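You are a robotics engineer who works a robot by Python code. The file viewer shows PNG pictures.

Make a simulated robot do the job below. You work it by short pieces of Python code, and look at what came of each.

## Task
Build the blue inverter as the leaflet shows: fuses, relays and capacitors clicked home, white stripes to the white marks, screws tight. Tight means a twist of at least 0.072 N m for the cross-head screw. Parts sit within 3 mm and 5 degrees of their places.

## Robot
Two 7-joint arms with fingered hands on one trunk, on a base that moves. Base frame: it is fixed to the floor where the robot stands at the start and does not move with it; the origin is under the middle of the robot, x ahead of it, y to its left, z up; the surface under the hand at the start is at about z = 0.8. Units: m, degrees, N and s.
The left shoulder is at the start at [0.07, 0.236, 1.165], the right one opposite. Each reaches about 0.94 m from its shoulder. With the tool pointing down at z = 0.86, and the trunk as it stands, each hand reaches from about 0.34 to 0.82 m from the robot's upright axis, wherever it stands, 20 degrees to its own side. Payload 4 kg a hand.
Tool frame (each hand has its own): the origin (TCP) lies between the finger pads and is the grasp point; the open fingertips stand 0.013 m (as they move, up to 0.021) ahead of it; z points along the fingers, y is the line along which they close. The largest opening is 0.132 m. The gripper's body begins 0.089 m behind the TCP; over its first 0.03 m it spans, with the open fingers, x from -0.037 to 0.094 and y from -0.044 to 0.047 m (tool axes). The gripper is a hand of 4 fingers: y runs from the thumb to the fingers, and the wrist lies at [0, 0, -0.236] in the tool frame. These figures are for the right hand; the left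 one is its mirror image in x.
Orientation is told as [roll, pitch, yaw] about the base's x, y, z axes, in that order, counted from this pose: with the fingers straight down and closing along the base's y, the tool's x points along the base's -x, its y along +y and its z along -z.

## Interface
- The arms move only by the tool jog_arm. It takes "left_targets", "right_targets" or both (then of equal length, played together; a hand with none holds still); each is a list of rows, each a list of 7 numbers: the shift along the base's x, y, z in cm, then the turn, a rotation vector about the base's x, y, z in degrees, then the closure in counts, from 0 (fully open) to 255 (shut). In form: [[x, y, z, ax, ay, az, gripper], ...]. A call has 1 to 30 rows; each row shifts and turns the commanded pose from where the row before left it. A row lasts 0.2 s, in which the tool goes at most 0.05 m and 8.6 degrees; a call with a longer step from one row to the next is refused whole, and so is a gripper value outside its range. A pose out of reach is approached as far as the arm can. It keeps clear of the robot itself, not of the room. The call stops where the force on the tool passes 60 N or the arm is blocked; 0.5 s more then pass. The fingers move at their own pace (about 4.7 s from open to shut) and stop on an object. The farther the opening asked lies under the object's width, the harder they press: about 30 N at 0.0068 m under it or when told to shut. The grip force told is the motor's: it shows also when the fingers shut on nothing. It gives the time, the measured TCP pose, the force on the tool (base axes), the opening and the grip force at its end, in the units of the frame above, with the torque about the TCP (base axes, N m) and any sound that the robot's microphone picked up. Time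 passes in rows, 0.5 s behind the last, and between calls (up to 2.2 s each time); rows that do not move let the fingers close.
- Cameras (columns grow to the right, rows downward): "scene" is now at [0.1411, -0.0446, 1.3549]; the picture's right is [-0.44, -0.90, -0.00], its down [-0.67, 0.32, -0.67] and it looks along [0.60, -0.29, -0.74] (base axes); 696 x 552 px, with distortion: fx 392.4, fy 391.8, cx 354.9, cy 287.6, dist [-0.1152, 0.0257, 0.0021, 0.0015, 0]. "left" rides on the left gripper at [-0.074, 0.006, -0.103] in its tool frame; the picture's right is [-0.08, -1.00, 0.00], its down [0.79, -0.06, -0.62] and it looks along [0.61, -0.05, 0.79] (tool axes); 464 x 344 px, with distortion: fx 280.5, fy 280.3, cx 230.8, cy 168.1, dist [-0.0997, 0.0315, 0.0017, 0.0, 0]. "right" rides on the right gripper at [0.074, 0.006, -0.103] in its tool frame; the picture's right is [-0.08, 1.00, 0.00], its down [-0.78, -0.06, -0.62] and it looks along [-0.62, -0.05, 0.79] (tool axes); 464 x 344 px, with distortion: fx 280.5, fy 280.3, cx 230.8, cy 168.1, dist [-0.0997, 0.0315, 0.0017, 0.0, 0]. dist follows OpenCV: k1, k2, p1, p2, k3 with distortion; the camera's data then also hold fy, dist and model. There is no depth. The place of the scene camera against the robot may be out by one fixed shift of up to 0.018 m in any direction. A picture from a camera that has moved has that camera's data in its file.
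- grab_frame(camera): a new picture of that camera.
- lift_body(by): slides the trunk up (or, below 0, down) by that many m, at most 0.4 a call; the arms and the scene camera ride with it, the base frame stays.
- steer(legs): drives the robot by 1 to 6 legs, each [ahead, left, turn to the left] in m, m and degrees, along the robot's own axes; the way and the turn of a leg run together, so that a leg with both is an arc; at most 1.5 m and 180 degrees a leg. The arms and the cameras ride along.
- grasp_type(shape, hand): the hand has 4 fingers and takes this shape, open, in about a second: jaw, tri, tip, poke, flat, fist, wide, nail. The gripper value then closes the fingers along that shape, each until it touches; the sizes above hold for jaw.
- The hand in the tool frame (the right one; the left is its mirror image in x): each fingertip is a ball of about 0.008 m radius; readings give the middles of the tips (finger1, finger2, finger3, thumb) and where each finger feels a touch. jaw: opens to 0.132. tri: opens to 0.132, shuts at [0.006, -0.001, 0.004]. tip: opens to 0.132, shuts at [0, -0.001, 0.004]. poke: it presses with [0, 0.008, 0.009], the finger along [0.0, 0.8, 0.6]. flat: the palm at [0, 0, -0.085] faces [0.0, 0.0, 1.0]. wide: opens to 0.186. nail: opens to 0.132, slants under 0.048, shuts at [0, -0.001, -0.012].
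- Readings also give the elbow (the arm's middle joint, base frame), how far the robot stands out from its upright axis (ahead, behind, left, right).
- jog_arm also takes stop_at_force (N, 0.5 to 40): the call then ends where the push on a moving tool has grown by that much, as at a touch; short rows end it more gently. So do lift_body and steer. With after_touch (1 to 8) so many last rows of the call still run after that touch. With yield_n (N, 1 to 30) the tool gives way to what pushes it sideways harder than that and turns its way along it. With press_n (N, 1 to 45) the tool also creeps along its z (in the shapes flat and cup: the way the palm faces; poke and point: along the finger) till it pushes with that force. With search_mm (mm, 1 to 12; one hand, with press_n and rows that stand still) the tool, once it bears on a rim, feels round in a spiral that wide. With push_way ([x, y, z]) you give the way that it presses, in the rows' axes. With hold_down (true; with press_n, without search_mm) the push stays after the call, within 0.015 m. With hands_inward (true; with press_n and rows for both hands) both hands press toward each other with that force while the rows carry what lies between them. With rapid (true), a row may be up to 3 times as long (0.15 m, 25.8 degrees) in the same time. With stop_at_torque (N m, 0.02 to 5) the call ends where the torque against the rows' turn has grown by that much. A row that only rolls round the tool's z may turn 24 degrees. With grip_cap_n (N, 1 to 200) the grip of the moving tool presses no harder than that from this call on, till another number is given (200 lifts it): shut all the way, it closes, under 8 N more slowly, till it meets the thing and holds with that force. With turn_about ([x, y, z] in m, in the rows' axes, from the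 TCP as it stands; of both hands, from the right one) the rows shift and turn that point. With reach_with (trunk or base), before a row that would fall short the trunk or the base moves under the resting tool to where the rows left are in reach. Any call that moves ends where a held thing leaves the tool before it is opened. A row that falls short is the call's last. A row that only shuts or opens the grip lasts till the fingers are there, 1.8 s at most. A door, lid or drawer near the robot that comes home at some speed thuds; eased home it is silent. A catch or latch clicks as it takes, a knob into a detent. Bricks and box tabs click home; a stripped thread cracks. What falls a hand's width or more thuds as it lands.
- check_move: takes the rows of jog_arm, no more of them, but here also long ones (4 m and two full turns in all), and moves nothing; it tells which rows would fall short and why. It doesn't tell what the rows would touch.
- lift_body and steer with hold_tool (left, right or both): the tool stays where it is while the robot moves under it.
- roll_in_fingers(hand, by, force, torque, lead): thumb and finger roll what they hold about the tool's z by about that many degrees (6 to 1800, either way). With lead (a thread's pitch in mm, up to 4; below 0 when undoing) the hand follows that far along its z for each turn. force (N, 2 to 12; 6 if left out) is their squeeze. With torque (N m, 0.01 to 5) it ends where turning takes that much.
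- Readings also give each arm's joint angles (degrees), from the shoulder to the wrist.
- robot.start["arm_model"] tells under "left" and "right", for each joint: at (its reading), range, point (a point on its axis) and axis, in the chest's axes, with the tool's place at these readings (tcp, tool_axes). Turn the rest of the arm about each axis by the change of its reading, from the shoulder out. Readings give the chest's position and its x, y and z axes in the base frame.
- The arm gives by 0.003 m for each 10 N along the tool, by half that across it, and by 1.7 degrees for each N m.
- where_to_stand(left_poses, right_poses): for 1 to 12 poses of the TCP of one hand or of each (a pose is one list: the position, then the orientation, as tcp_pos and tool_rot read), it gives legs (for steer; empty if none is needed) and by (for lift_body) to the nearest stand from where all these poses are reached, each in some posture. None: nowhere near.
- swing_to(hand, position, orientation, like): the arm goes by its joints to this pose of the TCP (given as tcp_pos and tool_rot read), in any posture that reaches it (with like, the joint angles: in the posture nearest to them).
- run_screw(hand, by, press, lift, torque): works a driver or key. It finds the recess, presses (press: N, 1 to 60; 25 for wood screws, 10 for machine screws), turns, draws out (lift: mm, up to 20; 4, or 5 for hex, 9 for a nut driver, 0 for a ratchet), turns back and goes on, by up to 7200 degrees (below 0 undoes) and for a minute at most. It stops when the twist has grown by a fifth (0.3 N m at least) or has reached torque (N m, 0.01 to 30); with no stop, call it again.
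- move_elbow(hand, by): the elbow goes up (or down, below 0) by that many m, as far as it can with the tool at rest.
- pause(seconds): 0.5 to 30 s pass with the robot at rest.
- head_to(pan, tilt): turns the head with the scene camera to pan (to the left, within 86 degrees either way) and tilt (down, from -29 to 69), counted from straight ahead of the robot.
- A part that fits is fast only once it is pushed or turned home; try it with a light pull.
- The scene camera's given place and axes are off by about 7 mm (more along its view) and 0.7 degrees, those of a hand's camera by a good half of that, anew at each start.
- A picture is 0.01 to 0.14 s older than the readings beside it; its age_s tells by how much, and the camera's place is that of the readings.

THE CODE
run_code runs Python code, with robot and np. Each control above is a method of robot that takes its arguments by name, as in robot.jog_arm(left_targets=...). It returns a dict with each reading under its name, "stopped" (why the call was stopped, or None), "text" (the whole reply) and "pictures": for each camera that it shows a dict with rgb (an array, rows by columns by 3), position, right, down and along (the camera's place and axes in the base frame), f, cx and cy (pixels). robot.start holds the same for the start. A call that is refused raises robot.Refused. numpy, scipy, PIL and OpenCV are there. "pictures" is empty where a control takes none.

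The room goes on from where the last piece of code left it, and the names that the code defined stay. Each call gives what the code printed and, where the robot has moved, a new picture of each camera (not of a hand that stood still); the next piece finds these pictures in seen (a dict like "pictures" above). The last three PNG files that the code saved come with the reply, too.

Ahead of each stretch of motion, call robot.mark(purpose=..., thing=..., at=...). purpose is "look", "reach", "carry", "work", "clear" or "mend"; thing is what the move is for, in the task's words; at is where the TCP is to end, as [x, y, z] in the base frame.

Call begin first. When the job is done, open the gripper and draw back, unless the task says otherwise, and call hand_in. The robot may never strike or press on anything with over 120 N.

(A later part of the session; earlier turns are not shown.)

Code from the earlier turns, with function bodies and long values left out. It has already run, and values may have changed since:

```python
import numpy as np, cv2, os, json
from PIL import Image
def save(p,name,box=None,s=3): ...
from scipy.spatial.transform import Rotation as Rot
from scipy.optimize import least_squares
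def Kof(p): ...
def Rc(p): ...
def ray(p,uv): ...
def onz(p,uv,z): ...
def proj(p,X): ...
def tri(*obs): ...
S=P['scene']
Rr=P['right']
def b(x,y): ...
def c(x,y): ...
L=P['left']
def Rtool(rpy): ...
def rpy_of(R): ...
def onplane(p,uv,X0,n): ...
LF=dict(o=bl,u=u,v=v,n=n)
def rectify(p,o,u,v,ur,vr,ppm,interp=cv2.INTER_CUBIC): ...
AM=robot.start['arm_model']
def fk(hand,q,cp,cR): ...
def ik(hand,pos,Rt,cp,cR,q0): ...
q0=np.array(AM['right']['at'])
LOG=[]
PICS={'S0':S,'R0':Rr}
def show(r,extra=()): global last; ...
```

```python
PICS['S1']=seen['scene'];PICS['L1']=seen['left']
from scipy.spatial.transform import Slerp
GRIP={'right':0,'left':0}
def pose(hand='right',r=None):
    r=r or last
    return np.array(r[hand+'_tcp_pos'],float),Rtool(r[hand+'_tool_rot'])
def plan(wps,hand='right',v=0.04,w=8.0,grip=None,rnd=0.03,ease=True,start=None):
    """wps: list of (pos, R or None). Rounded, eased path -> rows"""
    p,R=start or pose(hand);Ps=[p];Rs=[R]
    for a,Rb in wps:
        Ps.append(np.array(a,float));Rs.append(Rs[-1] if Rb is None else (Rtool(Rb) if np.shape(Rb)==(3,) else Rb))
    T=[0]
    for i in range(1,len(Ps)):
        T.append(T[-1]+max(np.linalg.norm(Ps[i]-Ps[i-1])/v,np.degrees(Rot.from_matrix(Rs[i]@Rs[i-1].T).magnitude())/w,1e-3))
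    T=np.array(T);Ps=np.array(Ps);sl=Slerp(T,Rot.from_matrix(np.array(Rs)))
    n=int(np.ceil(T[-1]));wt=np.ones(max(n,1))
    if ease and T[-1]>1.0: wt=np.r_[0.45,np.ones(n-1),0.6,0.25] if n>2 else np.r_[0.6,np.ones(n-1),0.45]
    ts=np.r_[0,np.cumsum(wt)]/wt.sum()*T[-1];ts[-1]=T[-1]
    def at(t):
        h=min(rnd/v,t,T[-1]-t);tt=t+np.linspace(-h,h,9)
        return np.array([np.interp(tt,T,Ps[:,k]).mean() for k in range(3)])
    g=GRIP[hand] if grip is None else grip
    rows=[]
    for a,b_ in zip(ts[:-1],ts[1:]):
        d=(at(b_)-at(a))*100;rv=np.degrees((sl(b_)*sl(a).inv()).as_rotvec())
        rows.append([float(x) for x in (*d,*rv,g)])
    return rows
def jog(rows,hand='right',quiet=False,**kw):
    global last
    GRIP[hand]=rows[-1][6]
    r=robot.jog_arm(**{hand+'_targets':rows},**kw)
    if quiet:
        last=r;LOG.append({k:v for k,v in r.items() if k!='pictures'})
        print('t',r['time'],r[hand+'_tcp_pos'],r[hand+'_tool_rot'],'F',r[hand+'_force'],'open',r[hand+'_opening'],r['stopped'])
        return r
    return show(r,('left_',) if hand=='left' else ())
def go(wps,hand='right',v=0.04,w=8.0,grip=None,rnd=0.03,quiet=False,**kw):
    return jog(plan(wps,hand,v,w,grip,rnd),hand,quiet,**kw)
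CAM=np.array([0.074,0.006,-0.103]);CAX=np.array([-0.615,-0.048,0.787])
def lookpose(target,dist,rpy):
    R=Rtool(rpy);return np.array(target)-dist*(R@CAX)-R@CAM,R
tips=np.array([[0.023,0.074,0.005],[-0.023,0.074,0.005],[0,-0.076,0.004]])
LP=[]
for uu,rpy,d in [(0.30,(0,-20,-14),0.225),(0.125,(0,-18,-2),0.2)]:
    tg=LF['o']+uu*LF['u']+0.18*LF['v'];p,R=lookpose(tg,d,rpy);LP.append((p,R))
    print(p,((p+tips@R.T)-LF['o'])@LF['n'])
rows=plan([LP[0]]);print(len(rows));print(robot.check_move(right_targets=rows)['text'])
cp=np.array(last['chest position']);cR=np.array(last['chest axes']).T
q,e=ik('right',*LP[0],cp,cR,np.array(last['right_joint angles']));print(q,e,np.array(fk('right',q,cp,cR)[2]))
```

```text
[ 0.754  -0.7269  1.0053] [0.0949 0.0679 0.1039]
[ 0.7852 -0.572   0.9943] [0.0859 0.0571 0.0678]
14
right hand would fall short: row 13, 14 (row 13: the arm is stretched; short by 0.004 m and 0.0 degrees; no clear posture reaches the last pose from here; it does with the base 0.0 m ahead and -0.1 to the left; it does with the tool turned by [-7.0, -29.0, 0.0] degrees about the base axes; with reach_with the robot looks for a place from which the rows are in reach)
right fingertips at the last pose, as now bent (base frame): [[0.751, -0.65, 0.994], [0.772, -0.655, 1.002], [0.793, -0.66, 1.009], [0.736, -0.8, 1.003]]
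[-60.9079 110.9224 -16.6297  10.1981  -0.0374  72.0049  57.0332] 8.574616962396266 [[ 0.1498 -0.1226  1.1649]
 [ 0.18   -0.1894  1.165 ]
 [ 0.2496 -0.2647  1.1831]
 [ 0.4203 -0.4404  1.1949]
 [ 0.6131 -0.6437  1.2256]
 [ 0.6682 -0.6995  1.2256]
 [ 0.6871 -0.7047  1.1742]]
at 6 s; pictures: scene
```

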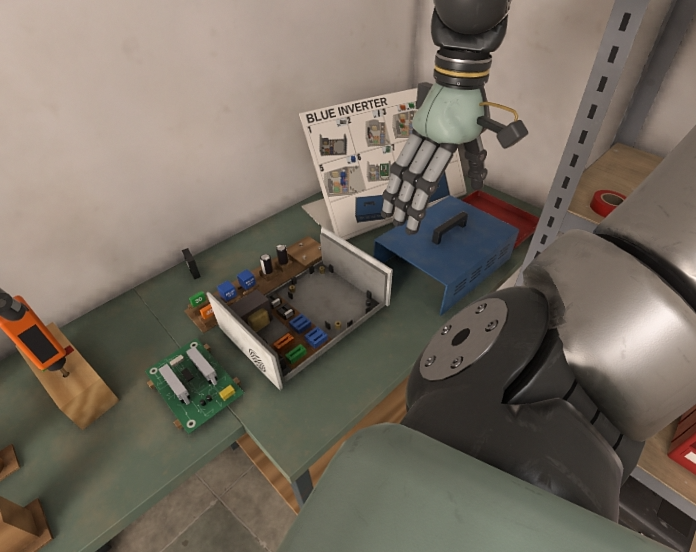

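```python
tg=LF['o']+0.30*LF['u']+0.18*LF['v'];p,R=lookpose(tg,0.22,(-8,-27,-10))
print(p,((p+tips@R.T)-LF['o'])@LF['n'],(p+tips@R.T))
rows=plan([(p,R)]);t=robot.check_move(right_targets=rows)['text'];print(t)
if t.startswith('every'):
    robot.mark(purpose='look',thing='leaflet',at=list(p))
    r=jog(rows);PICS['R1']=r['pictures']['right'];PICS['S2']=r['pictures']['scene']
    Image.fromarray(rectify(PICS['R1'],LF['o'],LF['u'],LF['v'],(0.15,.43),(0.0,.29),4500)).save('a.png')
```

```text
[ 0.754  -0.7234  0.9912] [0.0804 0.0577 0.1009] [[ 0.7532 -0.6495  0.9672]
 [ 0.7936 -0.6566  0.988 ]
 [ 0.7379 -0.7975  0.9971]]
every row is in reach
right fingertips at the last pose, as now bent (base frame): [[0.752, -0.649, 0.969], [0.772, -0.653, 0.979], [0.792, -0.656, 0.99], [0.737, -0.796, 0.999]]
time: 9.5
right_tcp_pos: [0.7515, -0.7224, 0.9915]
right_tool_rot: [-8.0, -26.9, -10.0]
right_force: [0.3, -0.6, 0.4]
right_ft_torque: [0.01, 0.0, 0.04]
right_opening: 0.1318
right_grip_force: 0.0
right_shape: jaw
right_fingertips: [[0.0236, 0.0746, 0.0051], [-0.0005, 0.0737, 0.0055], [-0.0229, 0.0744, 0.0055], [0.0009, -0.075, 0.0042]]
right_joint angles: [-27.4, 112.4, -16.9, 36.8, -41.2, 38.7, 16.6]
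right_elbow: [0.3896, -0.4515, 1.2592]
right joints allow a turn about the tool's z of: [170.0, -280.0]
Traceback (most recent call last):
  File "code9", line 7, in <module>
    r=jog(rows);PICS['R1']=r['pictures']['right'];PICS['S2']=r['pictures']['scene']
                           ~~~~~~~~~~~~~^^^^^^^^^
KeyError: 'right'
at 10 s; pictures: scene, right
```

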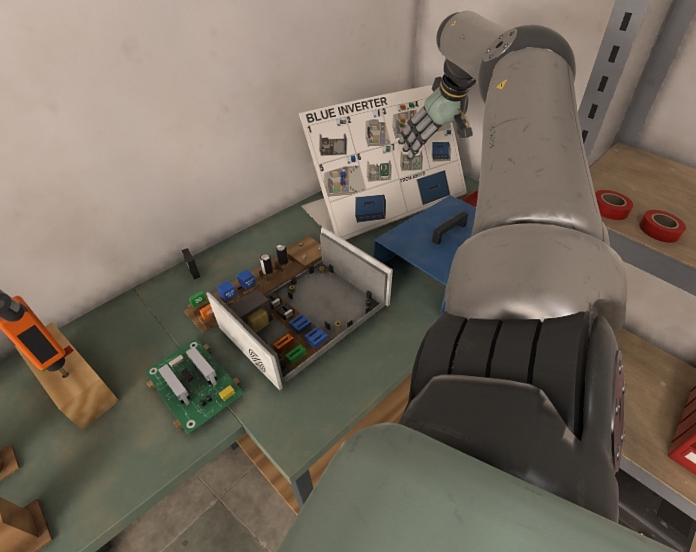

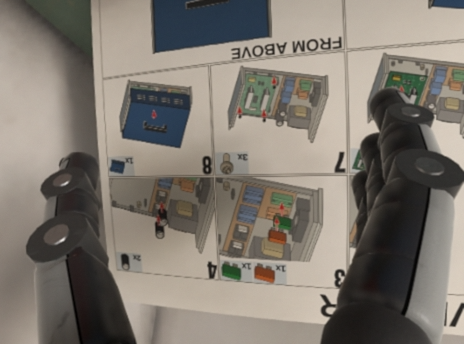

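```python
PICS['R1']=seen['right'];PICS['S2']=seen['scene']
def grab(cam,n=1):
    rs=[robot.grab_frame(camera=cam) for _ in range(n)]
    p=dict(rs[-1]['pictures'][cam])
    p['rgb']=np.mean([r['pictures'][cam]['rgb'].astype('f') for r in rs],0).round().astype('uint8')
    p['pose']=pose('right')
    return p
r=robot.grab_frame(camera='right');print(r['text'],r.keys())
Image.fromarray(rectify(PICS['R1'],LF['o'],LF['u'],LF['v'],(0.19,.42),(0.06,.28),6000)).save('a.png')
```

```text
taken dict_keys(['stopped', 'text', 'taken', 'pictures'])
at 10 s; pictures: a.png
```

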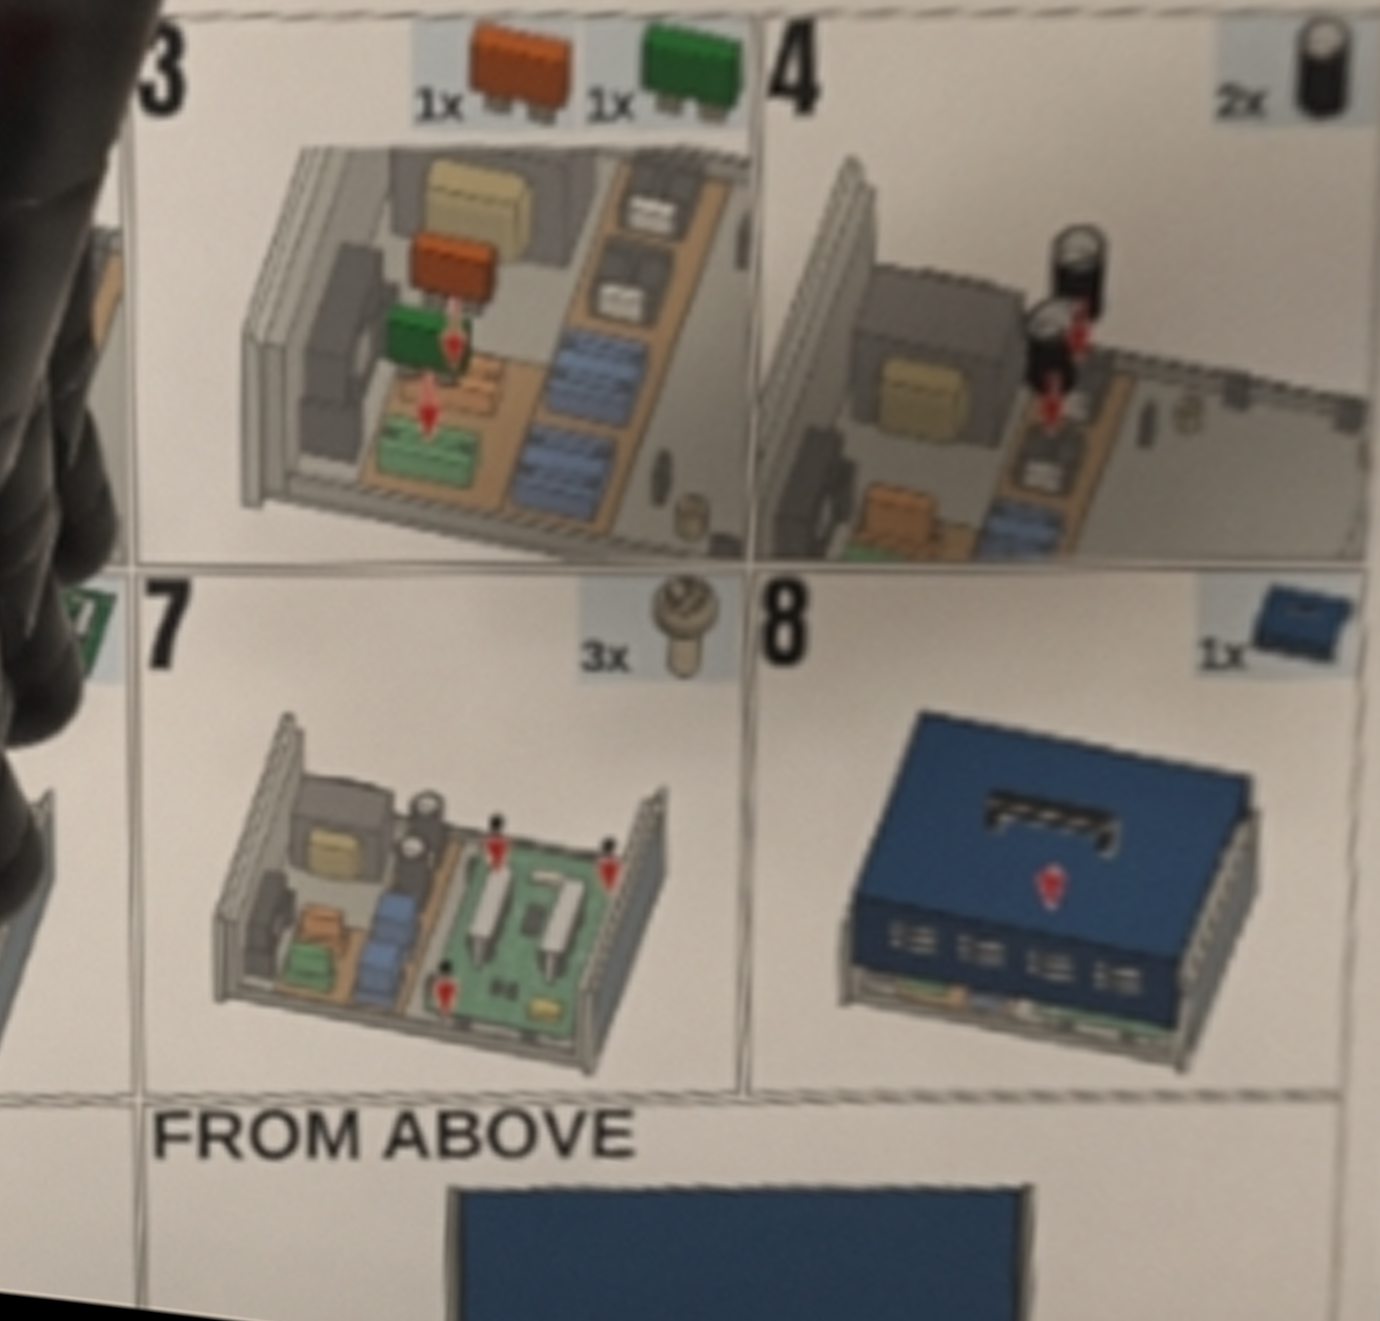

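```python
PICS['R1']=grab('right',4)
tg=LF['o']+0.115*LF['u']+0.19*LF['v'];p,R=lookpose(tg,0.2,(0,-18,0))
print(p,((p+tips@R.T)-LF['o'])@LF['n'])
robot.mark(purpose='look',thing='leaflet',at=list(p))
r=go([(p,R)]);PICS['R2']=grab('right',4);PICS['S3']=grab('scene',4)
Image.fromarray(rectify(PICS['R2'],LF['o'],LF['u'],LF['v'],(0.0,.23),(0.07,.29),6000)).save('a.png')
```

```text
[ 0.7912 -0.5646  1.0027] [0.0881 0.0593 0.0656]
time: 11.9
right_tcp_pos: [0.7919, -0.5649, 1.0039]
right_tool_rot: [0.0, -18.0, 0.0]
right_force: [0.3, 1.0, 0.0]
right_ft_torque: [0.03, 0.04, 0.01]
right_opening: 0.1318
right_grip_force: 0.2
right_shape: jaw
right_fingertips: [[0.0236, 0.0746, 0.0051], [-0.0005, 0.0737, 0.0055], [-0.0229, 0.0744, 0.0055], [0.0009, -0.075, 0.0042]]
right_joint angles: [-34.2, 122.8, -10.6, 45.9, -43.9, 50.1, 19.0]
right_elbow: [0.4194, -0.4027, 1.2994]
right joints allow a turn about the tool's z of: [180.0, -290.0]
at 12 s; pictures: scene, right, a.png
```

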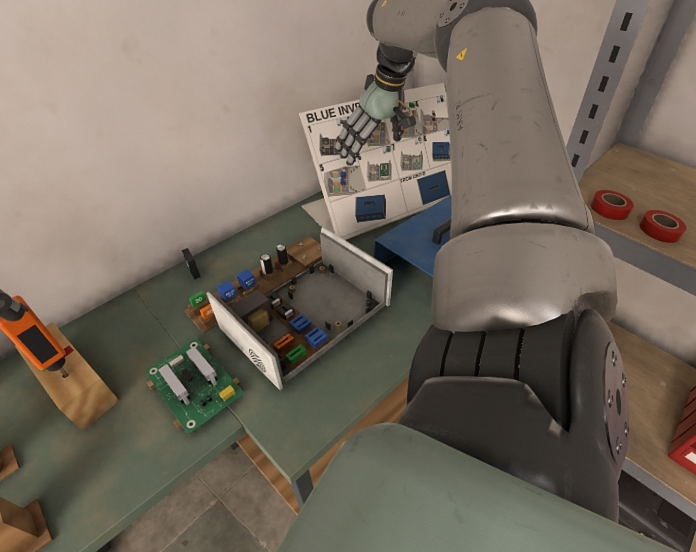

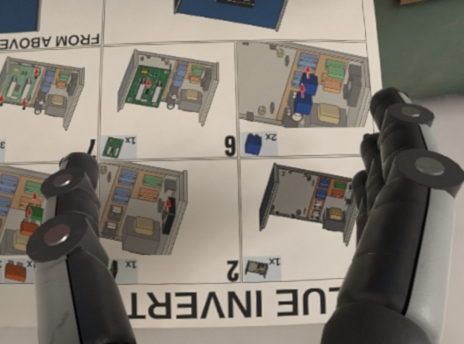

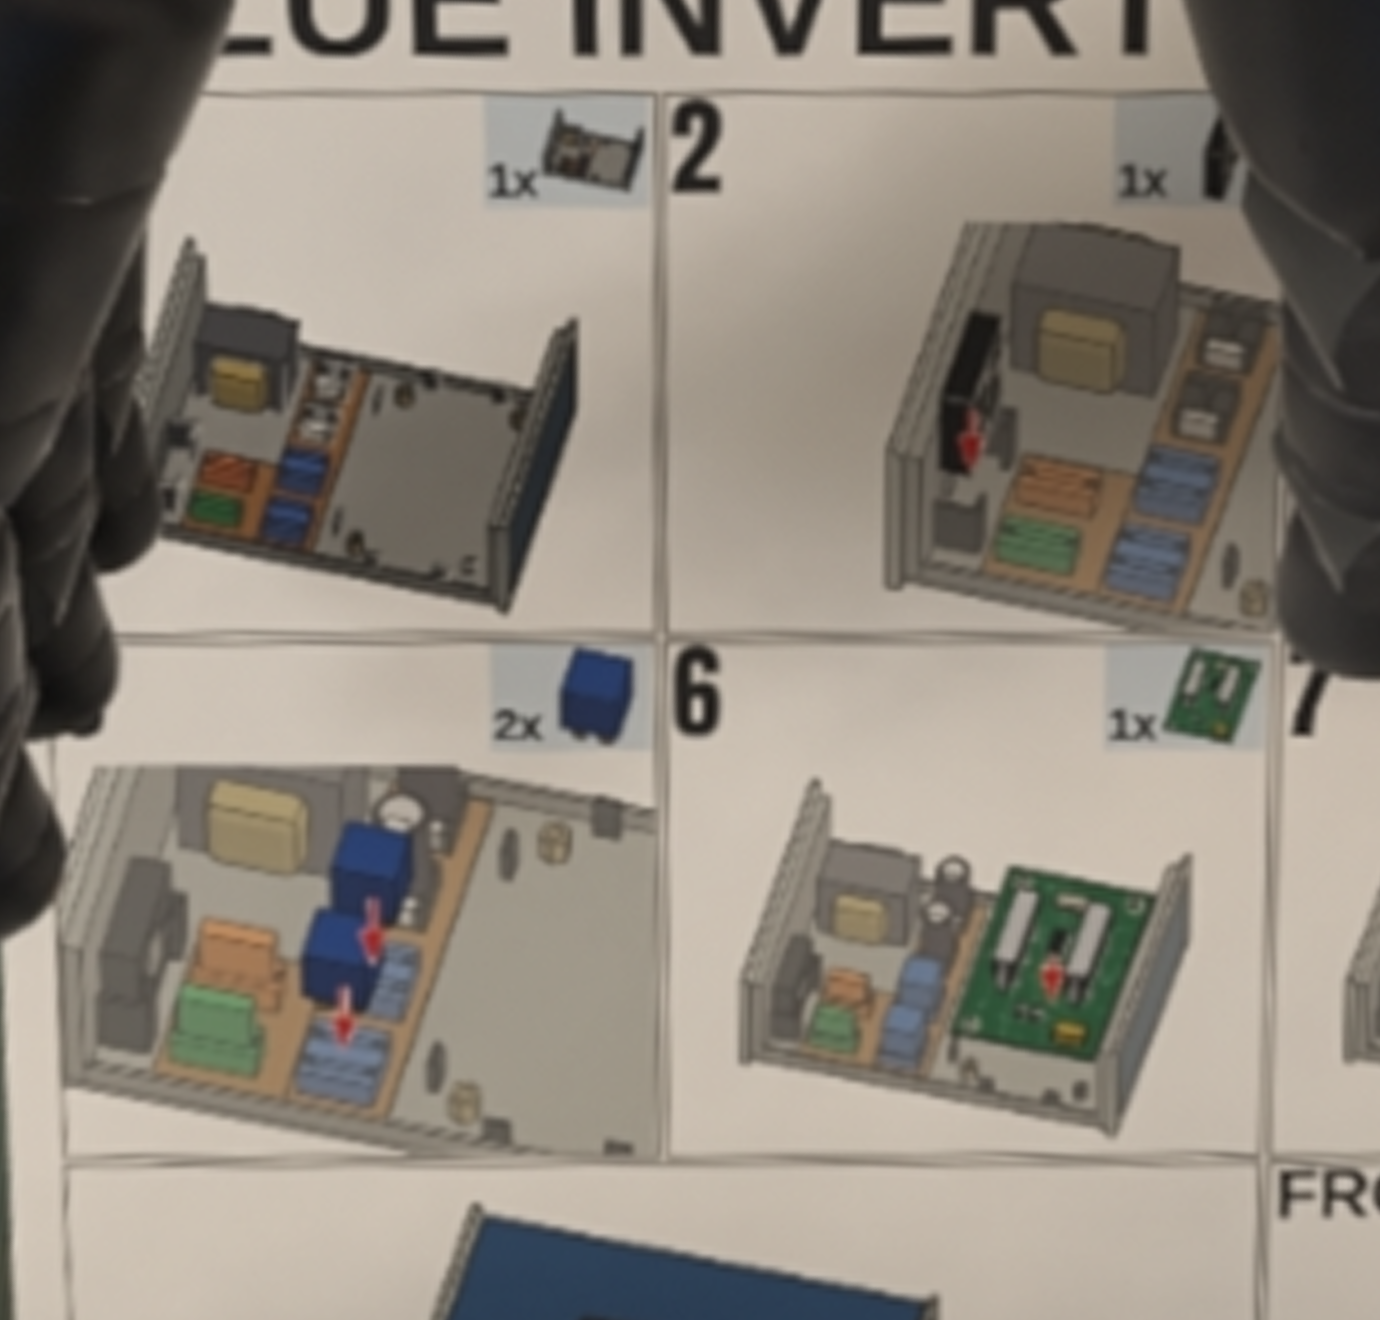

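```python
robot.mark(purpose='reach',thing='fan',at=[0.56,-0.29,0.96])
r=show(robot.steer(legs=[[0.008,-0.004,14]],hold_tool='right'),('robot x','left_tcp','chest'))
rows=plan([((0.72,-0.48,1.01),(0,-12,3)),((0.56,-0.29,0.96),(0,0,12))],rnd=0.05)
t=robot.check_move(right_targets=rows)['text'];print(t)
if t.startswith('every'):
    r=jog(rows);PICS['R3']=grab('right',4);PICS['S4']=grab('scene',4)
    save(PICS['R3']['rgb'][::-1,::-1],'a.png',None,3)
```

```text
time: 14.6
left_tcp_pos: [0.4371, 0.2576, 1.1354]
right_tcp_pos: [0.7915, -0.5649, 1.0042]
right_tool_rot: [0.0, -18.1, 0.3]
right_force: [0.1, -0.4, 0.3]
right_ft_torque: [-0.02, 0.02, -0.01]
right_opening: 0.1318
right_grip_force: 0.1
right_shape: jaw
right_fingertips: [[0.0236, 0.0746, 0.0051], [-0.0005, 0.0737, 0.0055], [-0.0229, 0.0744, 0.0055], [0.0009, -0.075, 0.0042]]
right_joint angles: [6.5, 114.0, -42.5, 44.4, -59.0, 43.7, 1.1]
right_elbow: [0.4373, -0.392, 1.2896]
robot x, y, heading: [0.0322, -0.0027, 38.1]
chest position: [0.0327, -0.0033, 1.1649]
chest axes: [[0.7842, 0.6205, -0.0019], [-0.6204, 0.7842, 0.003], [0.0034, -0.0012, 1.0]]
every row is in reach
right fingertips at the last pose, as now bent (base frame): [[0.523, -0.222, 0.955], [0.546, -0.217, 0.955], [0.568, -0.212, 0.955], [0.577, -0.363, 0.956]]
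time: 18.0
right_tcp_pos: [0.5607, -0.2887, 0.9598]
right_tool_rot: [-0.2, 0.1, 12.2]
right_force: [-0.2, -0.1, -1.2]
right_ft_torque: [0.03, 0.05, 0.01]
right_opening: 0.1318
right_grip_force: 0.0
right_shape: jaw
right_fingertips: [[0.0236, 0.0746, 0.0051], [-0.0005, 0.0737, 0.0055], [-0.0229, 0.0744, 0.0055], [0.0009, -0.075, 0.0042]]
right_joint angles: [36.5, 131.4, -45.8, 126.5, -68.7, 24.4, 39.5]
right_elbow: [0.3168, -0.4263, 1.3484]
right joints allow a turn about the tool's z of: [130.0, -210.0]
at 18 s; pictures: scene, right, left, a.png
```

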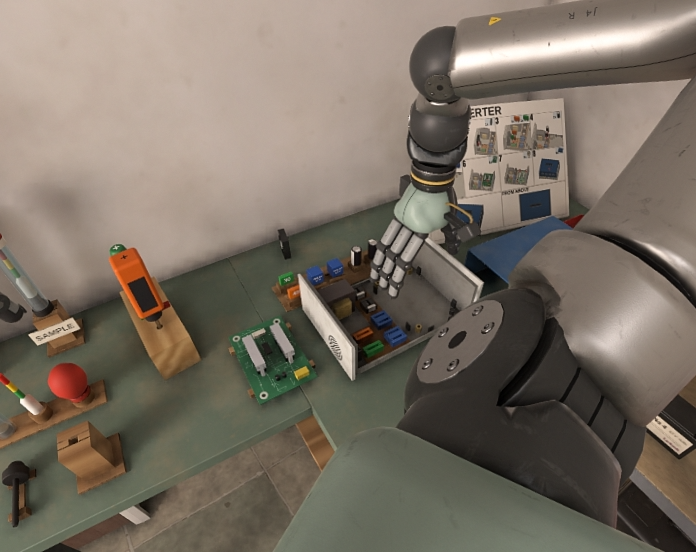

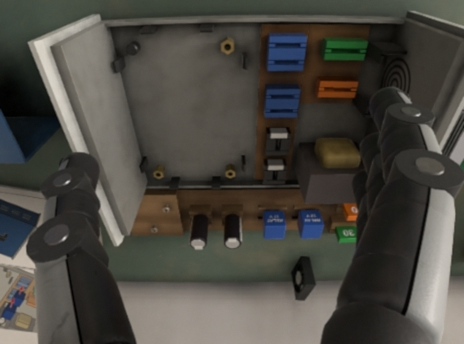

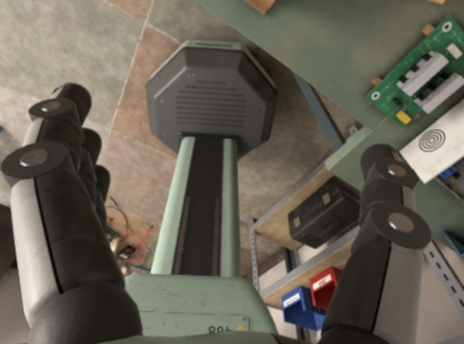

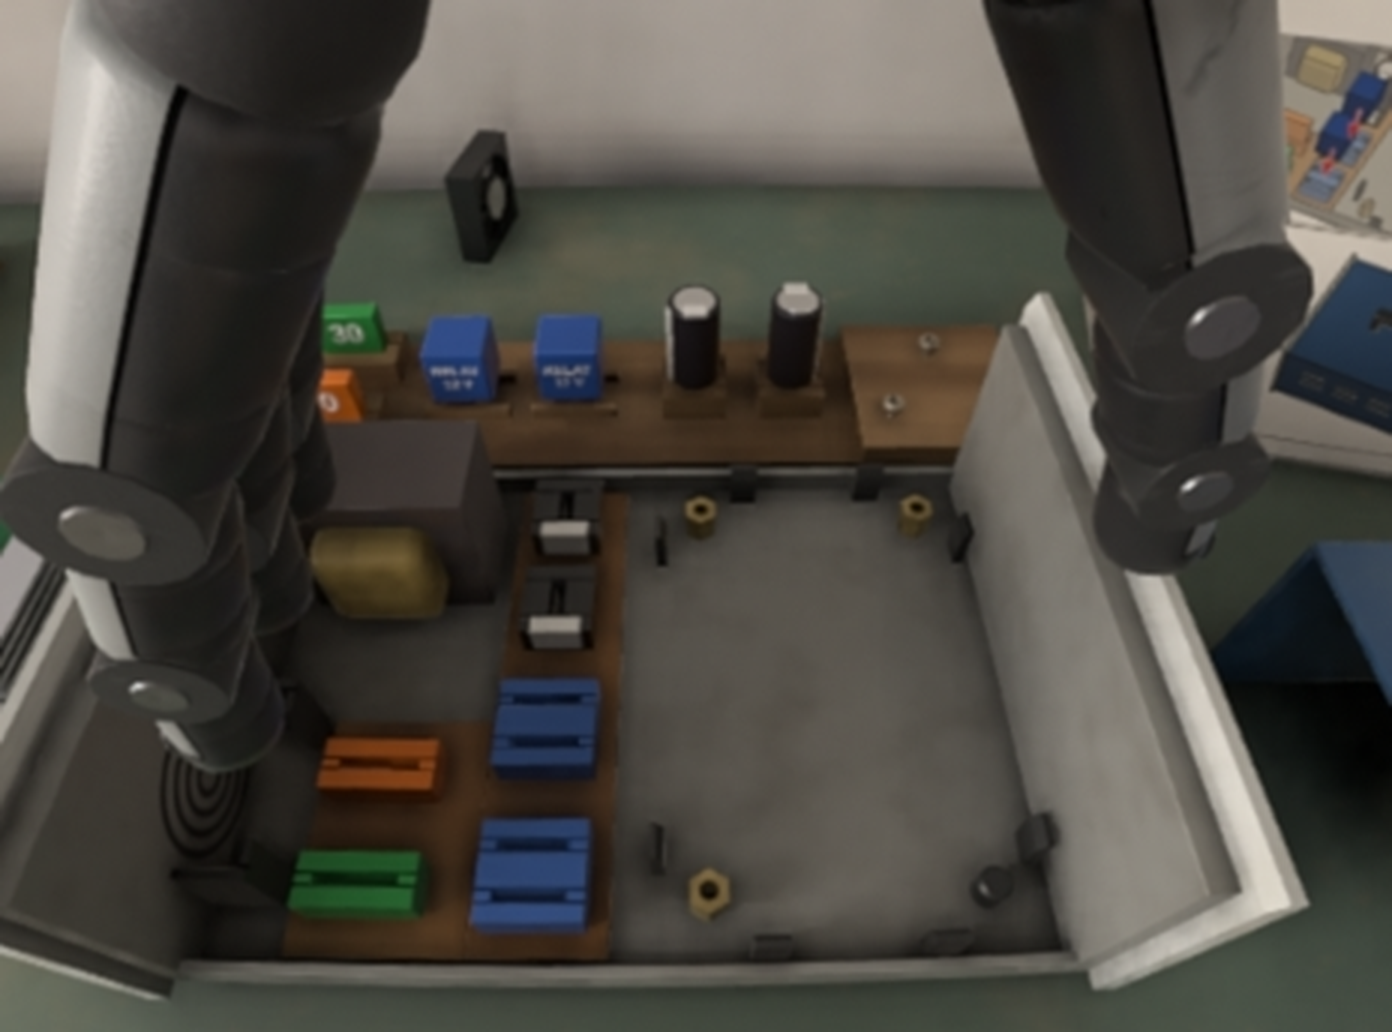

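```python
robot.mark(purpose='reach',thing='fan',at=[0.60,-0.265,0.93])
rows=plan([((0.60,-0.265,0.93),(0,0,100))],w=18)
rows=plan([((0.60,-0.265,0.93),(0,0,100))])
t=robot.check_move(right_targets=rows)['text'];print(t)
if t.startswith('every'):
    r=jog(rows);PICS['R4']=grab('right',4);PICS['S5']=grab('scene',4)
def gam(im,g=0.6): return (255*(im/255.)**g).astype('uint8')
save(gam(PICS['R4']['rgb']),'a.png',None,3)
```

```text
every row is in reach
right fingertips at the last pose, as now bent (base frame): [[0.532, -0.301, 0.925], [0.528, -0.278, 0.925], [0.524, -0.256, 0.925], [0.675, -0.253, 0.926]]
time: 21.0
right_tcp_pos: [0.6009, -0.2659, 0.9292]
right_tool_rot: [0.4, -0.2, 100.0]
right_force: [0.4, 0.2, -0.2]
right_ft_torque: [0.02, 0.01, -0.02]
right_opening: 0.1318
right_grip_force: 0.2
right_shape: jaw
right_fingertips: [[0.0236, 0.0746, 0.0051], [-0.0005, 0.0737, 0.0055], [-0.0229, 0.0744, 0.0055], [0.0009, -0.075, 0.0042]]
right_joint angles: [22.3, 127.5, -40.4, 120.9, -60.9, 22.9, -45.1]
right_elbow: [0.3654, -0.4001, 1.3543]
right joints allow a turn about the tool's z of: [220.0, -130.0]
at 21 s; pictures: scene, right, a.png
```

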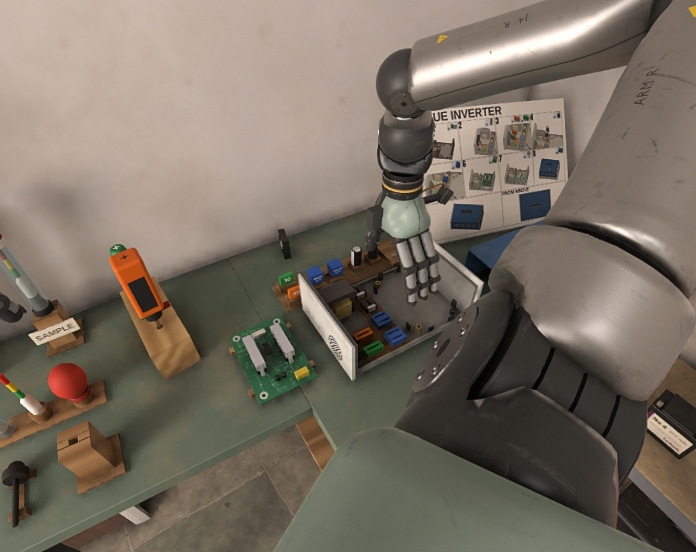

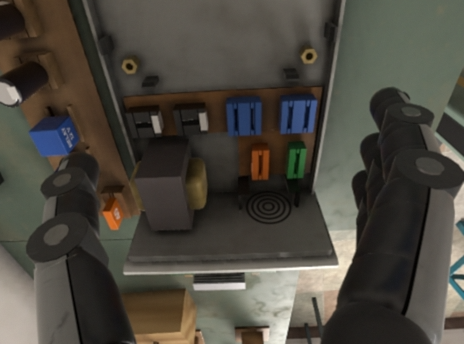

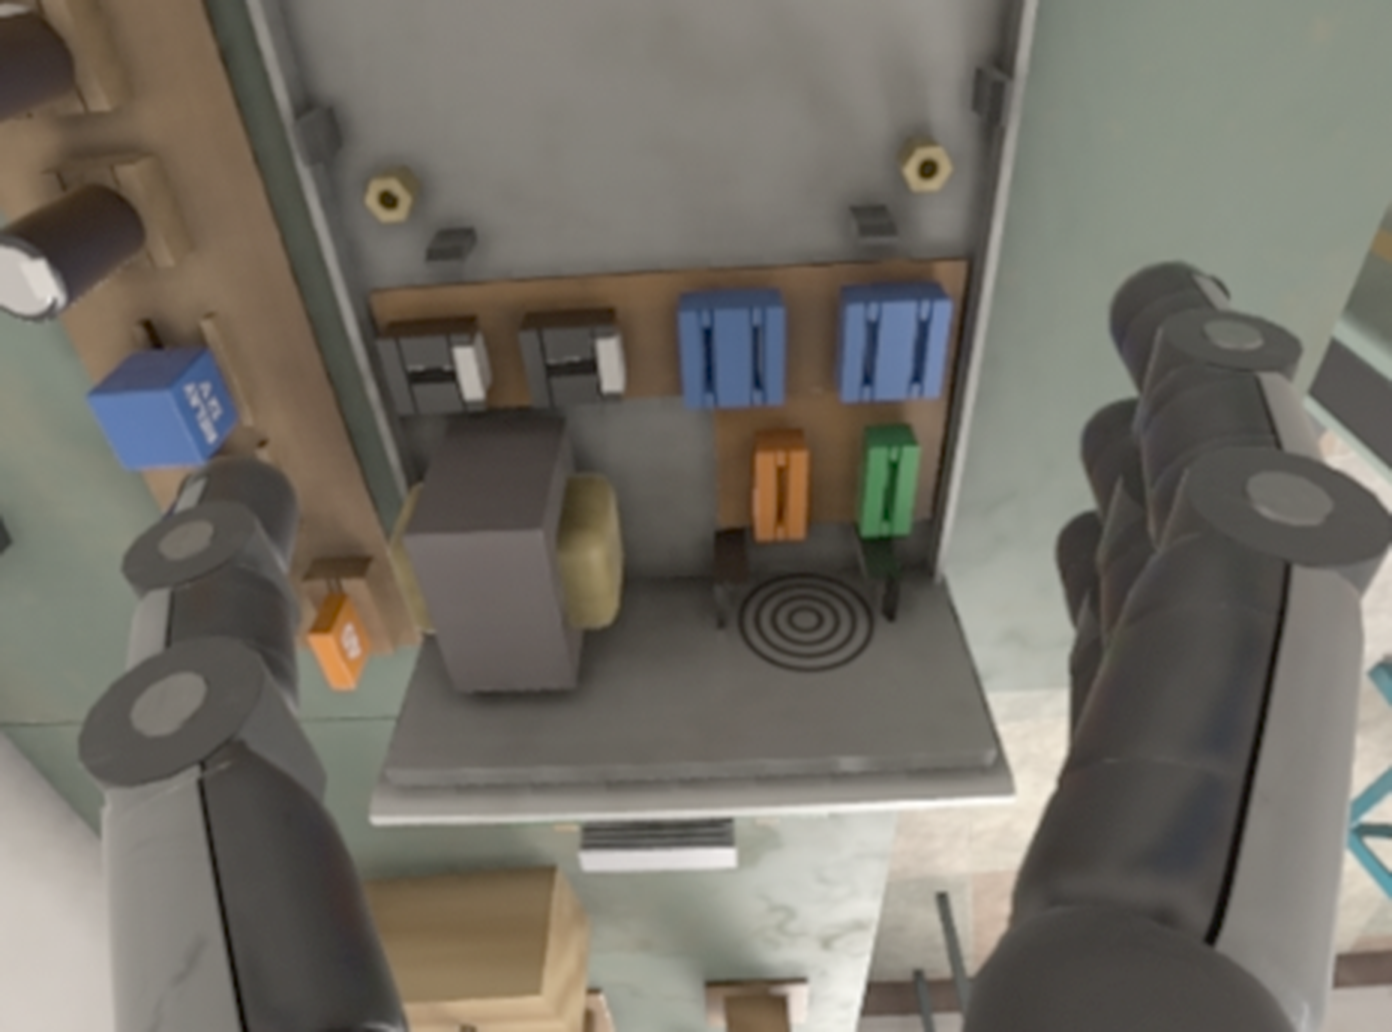

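```python
from PIL import ImageDraw
def zoomim(p,box,s=8,g=0.7,pts=None,lines=None,step=10,stretch=False):
    im=p['rgb'] if isinstance(p,dict) else p
    box=[int(round(x)) for x in box]
    a=np.array(Image.fromarray(im).crop(box)).astype('f')
    if stretch:
        lo,hi=np.percentile(a,stretch);a=np.clip((a-lo)/(hi-lo),0,1)*255
    a=cv2.resize(a,None,fx=s,fy=s,interpolation=cv2.INTER_CUBIC)
    im=Image.fromarray(gam(np.clip(a,0,255),g));d=ImageDraw.Draw(im)
    f=lambda u,v:((u-box[0]+.5)*s,(v-box[1]+.5)*s)
    for u in range(-(-box[0]//step)*step,box[2],step):
        x,_=f(u,0);d.line([(x,0),(x,8)],fill='yellow');d.text((x+2,8),str(u),fill='yellow')
    for v in range(-(-box[1]//step)*step,box[3],step):
        _,y=f(0,v);d.line([(0,y),(8,y)],fill='yellow');d.text((10,y-5),str(v),fill='yellow')
    if pts is not None:
        for uv in np.atleast_2d(proj(p,pts)):
            x,y=f(*uv);d.ellipse([x-2,y-2,x+2,y+2],fill='red')
    for ln in (lines or []):
        col='cyan'
        if isinstance(ln,tuple): ln,col=ln
        d.line([f(*uv) for uv in proj(p,ln)],fill=col,width=1)
    return im
ZZ={}
def zoom(p,box,name='a.png',s=8,**kw):
    box=[int(round(x)) for x in box];ZZ[name[0]]=(box,s);zoomim(p,box,s,**kw).save(name)
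def px(k,x,y):
    box,s=ZZ[k];return (box[0]+x/s-.5,box[1]+y/s-.5)
zoom(PICS['R3'],(250,20,425,190),'a.png',s=7)
zoom(PICS['R4'],(215,85,335,235),'b.png',s=8)
zoom(PICS['R4'],(110,50,220,150),'c.png',s=10)
for k in ['R3','R4']:
    p=PICS[k];t,R=p['pose'];print(R.T@(p['position']-t),R.T@Rc(p))
```

```text
[ 0.0753  0.0073 -0.1032] [[-0.0798 -0.7848 -0.6146]
 [ 0.9968 -0.0632 -0.0487]
 [-0.0006 -0.6166  0.7873]]
[ 0.0746  0.008  -0.1044] [[-0.0786 -0.7871 -0.6118]
 [ 0.9969 -0.061  -0.0496]
 [ 0.0017 -0.6138  0.7894]]
at 21 s; pictures: a.png, b.png, c.png
```

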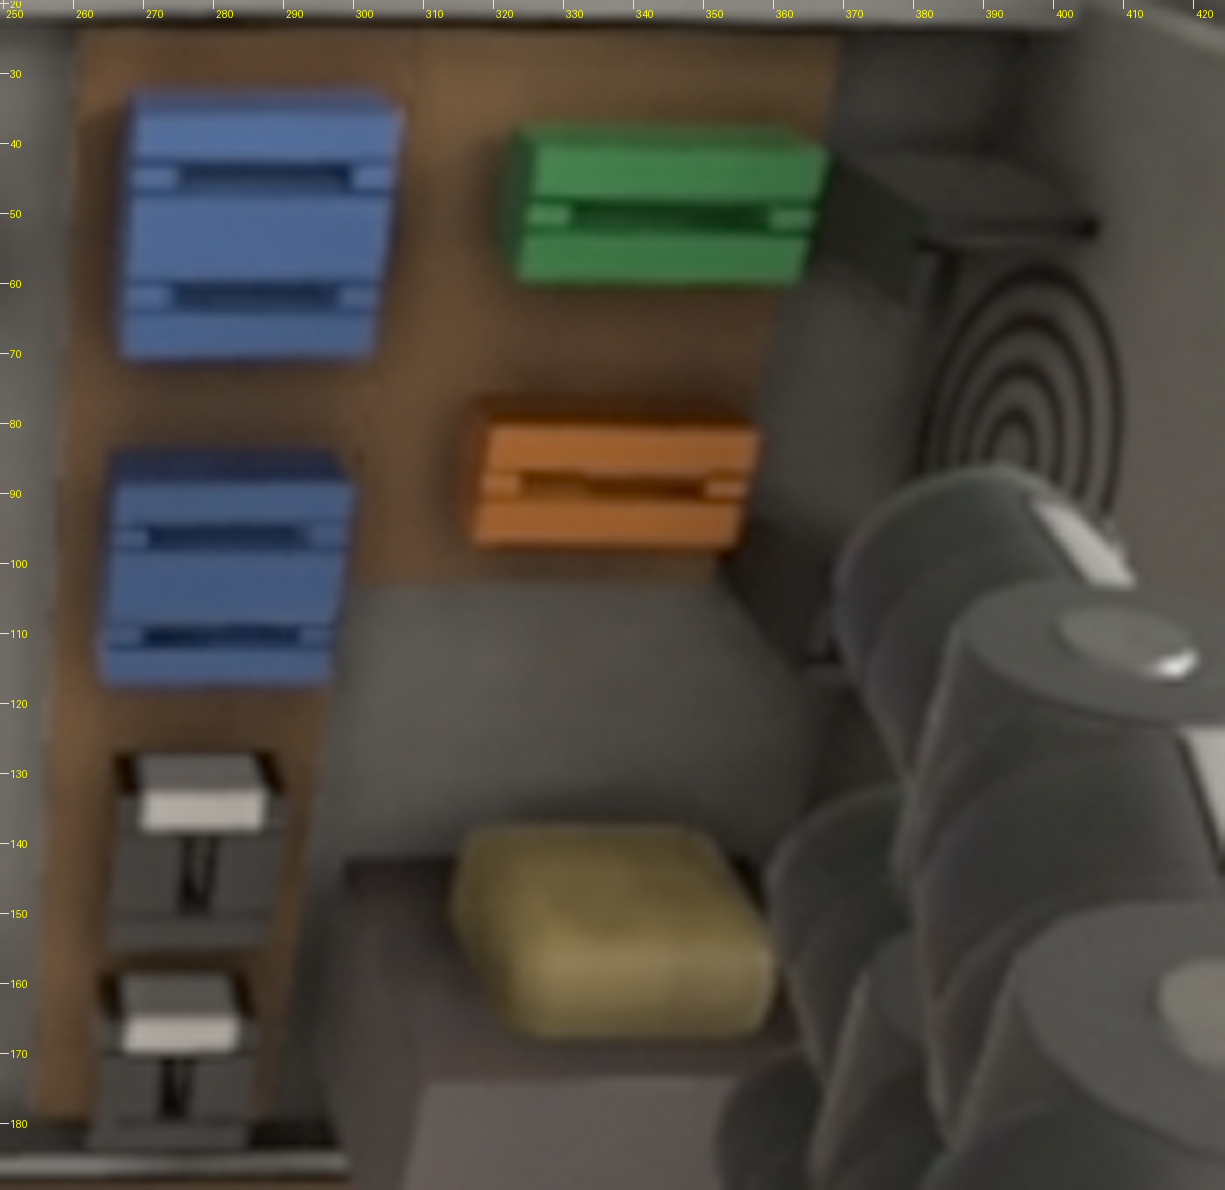

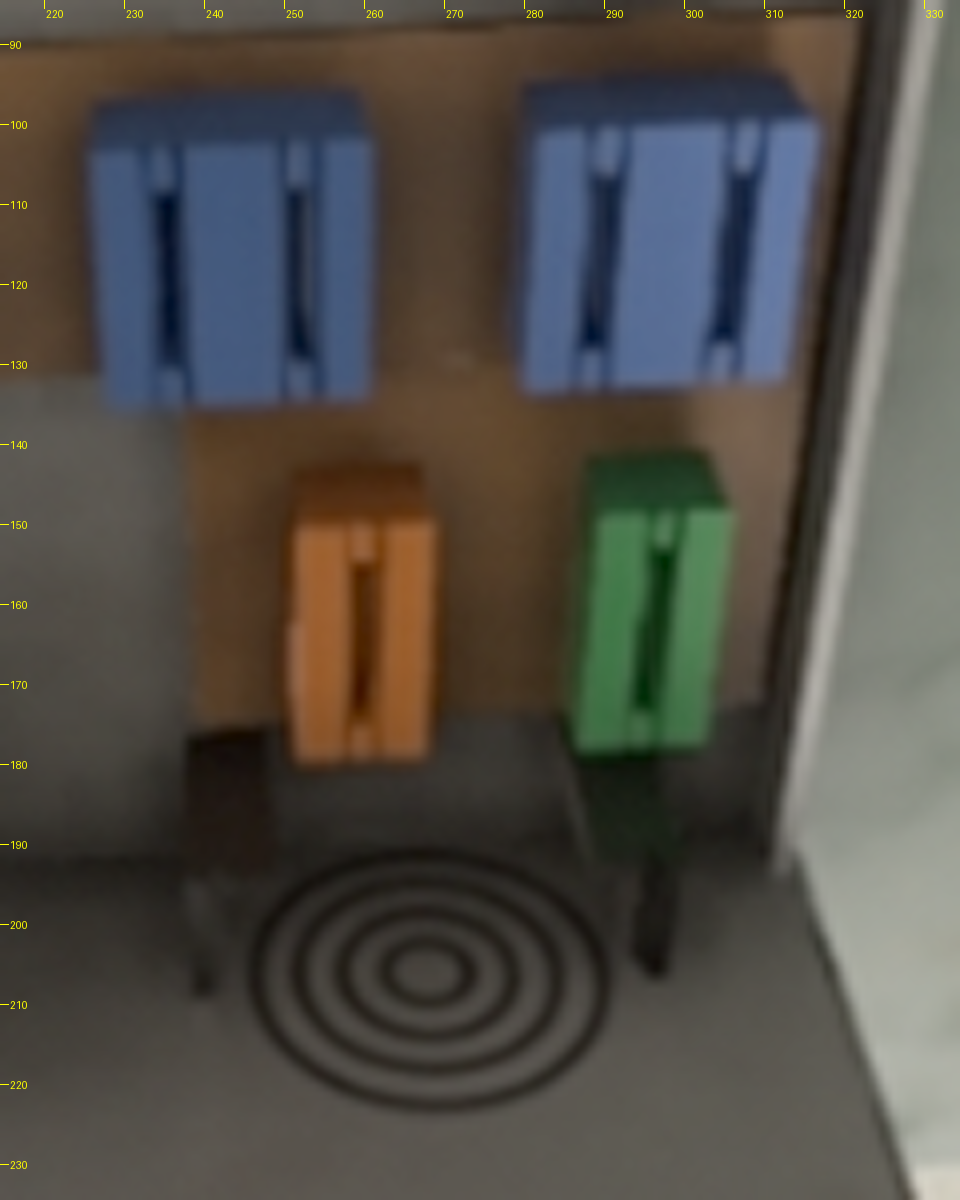

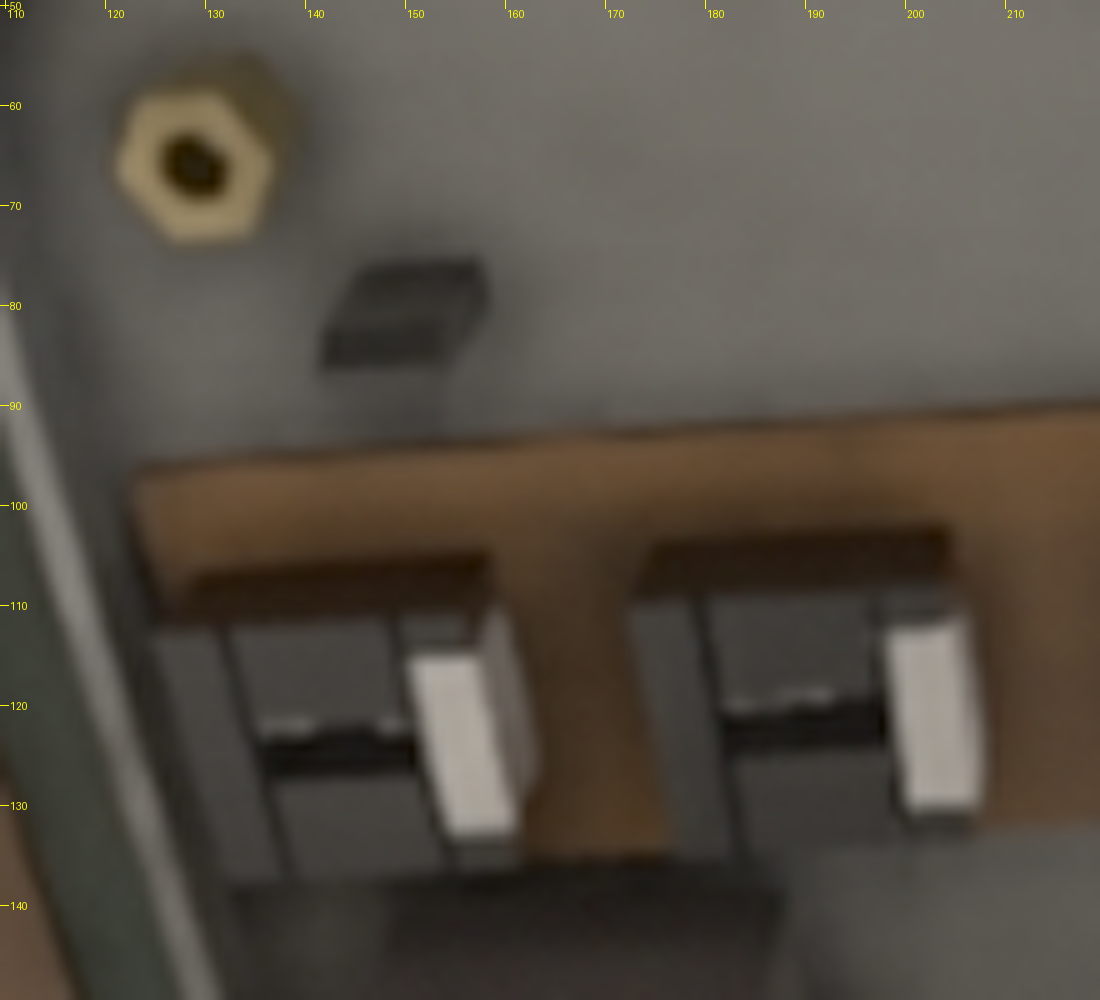

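```python
OBS={}
def ob(pic,k,d):
    for n,xy in d.items(): OBS.setdefault(n,{})[pic]=np.array(px(k,*xy) if k else xy)
def quad(n,l): return {n+'_'+s:xy for s,xy in zip(('nr','nl','fl','fr'),l) if xy}
ob('R3','a',{**quad('rs1',[(135,110),(404,108),(373,357),(119,359)]),**quad('rs2',[(114,481),(356,481),(330,685),(99,685)]),**quad('gs',[(537,144),(831,146),(798,283),(515,282)]),**quad('os',[(490,426),(762,427),(735,547),(472,545)]),**quad('m1',[(142,790),(268,789),(263,830),(140,831)]),**quad('m2',[(125,1017),(241,1016),(237,1050),(123,1051)])})
ob('R4','b',{**quad('rs1',[(820,120),(787,381),(521,393),(537,129)]),**quad('rs2',[(373,137),(372,401),(103,410),(89,150)]),**quad('gs',[(735,510),(703,746),(574,752),(596,514)]),**quad('os',[(437,519),(428,761),(294,765),(295,523)]),'grill':(427,972)})
ob('R4','c',{**quad('m1',[(955,622),(975,807),(907,811),(886,626)]),**quad('m2',[(478,653),(514,833),(447,837),(410,656)])})
def darkc(p,uv,r=3):
    g=p['rgb'].astype('f')[...,:2].sum(2);uv=np.array(uv,float)
    for _ in range(8):
        pa=cv2.getRectSubPix(g,(4*r+1,4*r+1),tuple(uv));Y,X=np.mgrid[-2*r:2*r+1,-2*r:2*r+1];m=X*X+Y*Y<=r*r+1
        w=np.clip(np.percentile(pa[m],65)-pa,0,None)*m;uv=uv+[(w*X).sum()/w.sum(),(w*Y).sum()/w.sum()]
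    return uv
def fl3(x,y): return (463-(x/3-.5),343-(y/3-.5))
for pic,n,uv,rr in [('R3','post1',fl3(709,891),4),('R3','post2',fl3(701,511),3),('R3','post3',fl3(917,508),3),('R4','post2',(129,66.2),5),('R4','post1',c(928,169),5),('R0','post1',c(932,301),2),('R0','post2',c(946,514),2),('R0','post3',c(809,538),2)]:
    q=darkc(PICS[pic],uv,rr);print(pic,n,np.array(uv),q);ob(pic,None,{n:q})
RCAM=np.array([[-0.0790,-0.7855,-0.6138],[0.9969,-0.0622,-0.0486],[0,-0.6157,0.788]]);u_,_,v_=np.linalg.svd(RCAM);RCAM=u_@v_
def toolpose(p):
    R=Rc(p)@RCAM.T;return p['position']-R@CAM,R
for k in ['R0','R1','R2','R3','R4']:
    t,R=toolpose(PICS[k]);print(k,t,rpy_of(R))
print(toolpose(seen['right'])[0],rpy_of(toolpose(seen['right'])[1]))
for i in range(2):
    t,R=toolpose(grab('right'));print(t,rpy_of(R))
zoom(PICS['R3'],(20,0,260,260),'a.png',s=5)
zoom(PICS['R4'],(110,150,350,290),'b.png',s=6,g=0.55)
zoom(PICS['R0'],(220,50,464,240),'c.png',s=6)
```

```text
R3 post1 [227.1667  46.5   ] [227.1561  46.48  ]
R3 post2 [229.8333 173.1667] [229.7979 173.5452]
R3 post3 [157.8333 174.1667] [157.7033 174.2221]
R4 post2 [129.   66.2] [128.9748  66.2033]
R4 post1 [308.8333  55.8333] [308.8386  55.8786]
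R0 post1 [310.1667  99.8333] [310.6168 101.3142]
R0 post2 [314.8333 170.8333] [314.2392 167.1968]
R0 post3 [269.1667 178.8333] [263.1814 177.8505]
R0 [ 0.438  -0.4046  1.0981] [ 0.1339 -0.0707  0.0405]
R1 [ 0.7505 -0.7226  0.9924] [ -8.2172 -27.13    -9.7747]
R2 [ 0.7901 -0.5651  1.0052] [ -0.0417 -18.0996   0.1366]
R3 [ 0.5593 -0.2877  0.9601] [-0.1698  0.035  12.1536]
R4 [ 0.5993 -0.2671  0.9304] [  0.3149  -0.0572 100.021 ]
[ 0.5993 -0.2671  0.9304] [  0.3149  -0.0572 100.021 ]
[ 0.5993 -0.2671  0.9304] [  0.3149  -0.0572 100.021 ]
[ 0.5993 -0.2671  0.9304] [  0.3149  -0.0572 100.021 ]
at 21 s; pictures: a.png, b.png, c.png
```

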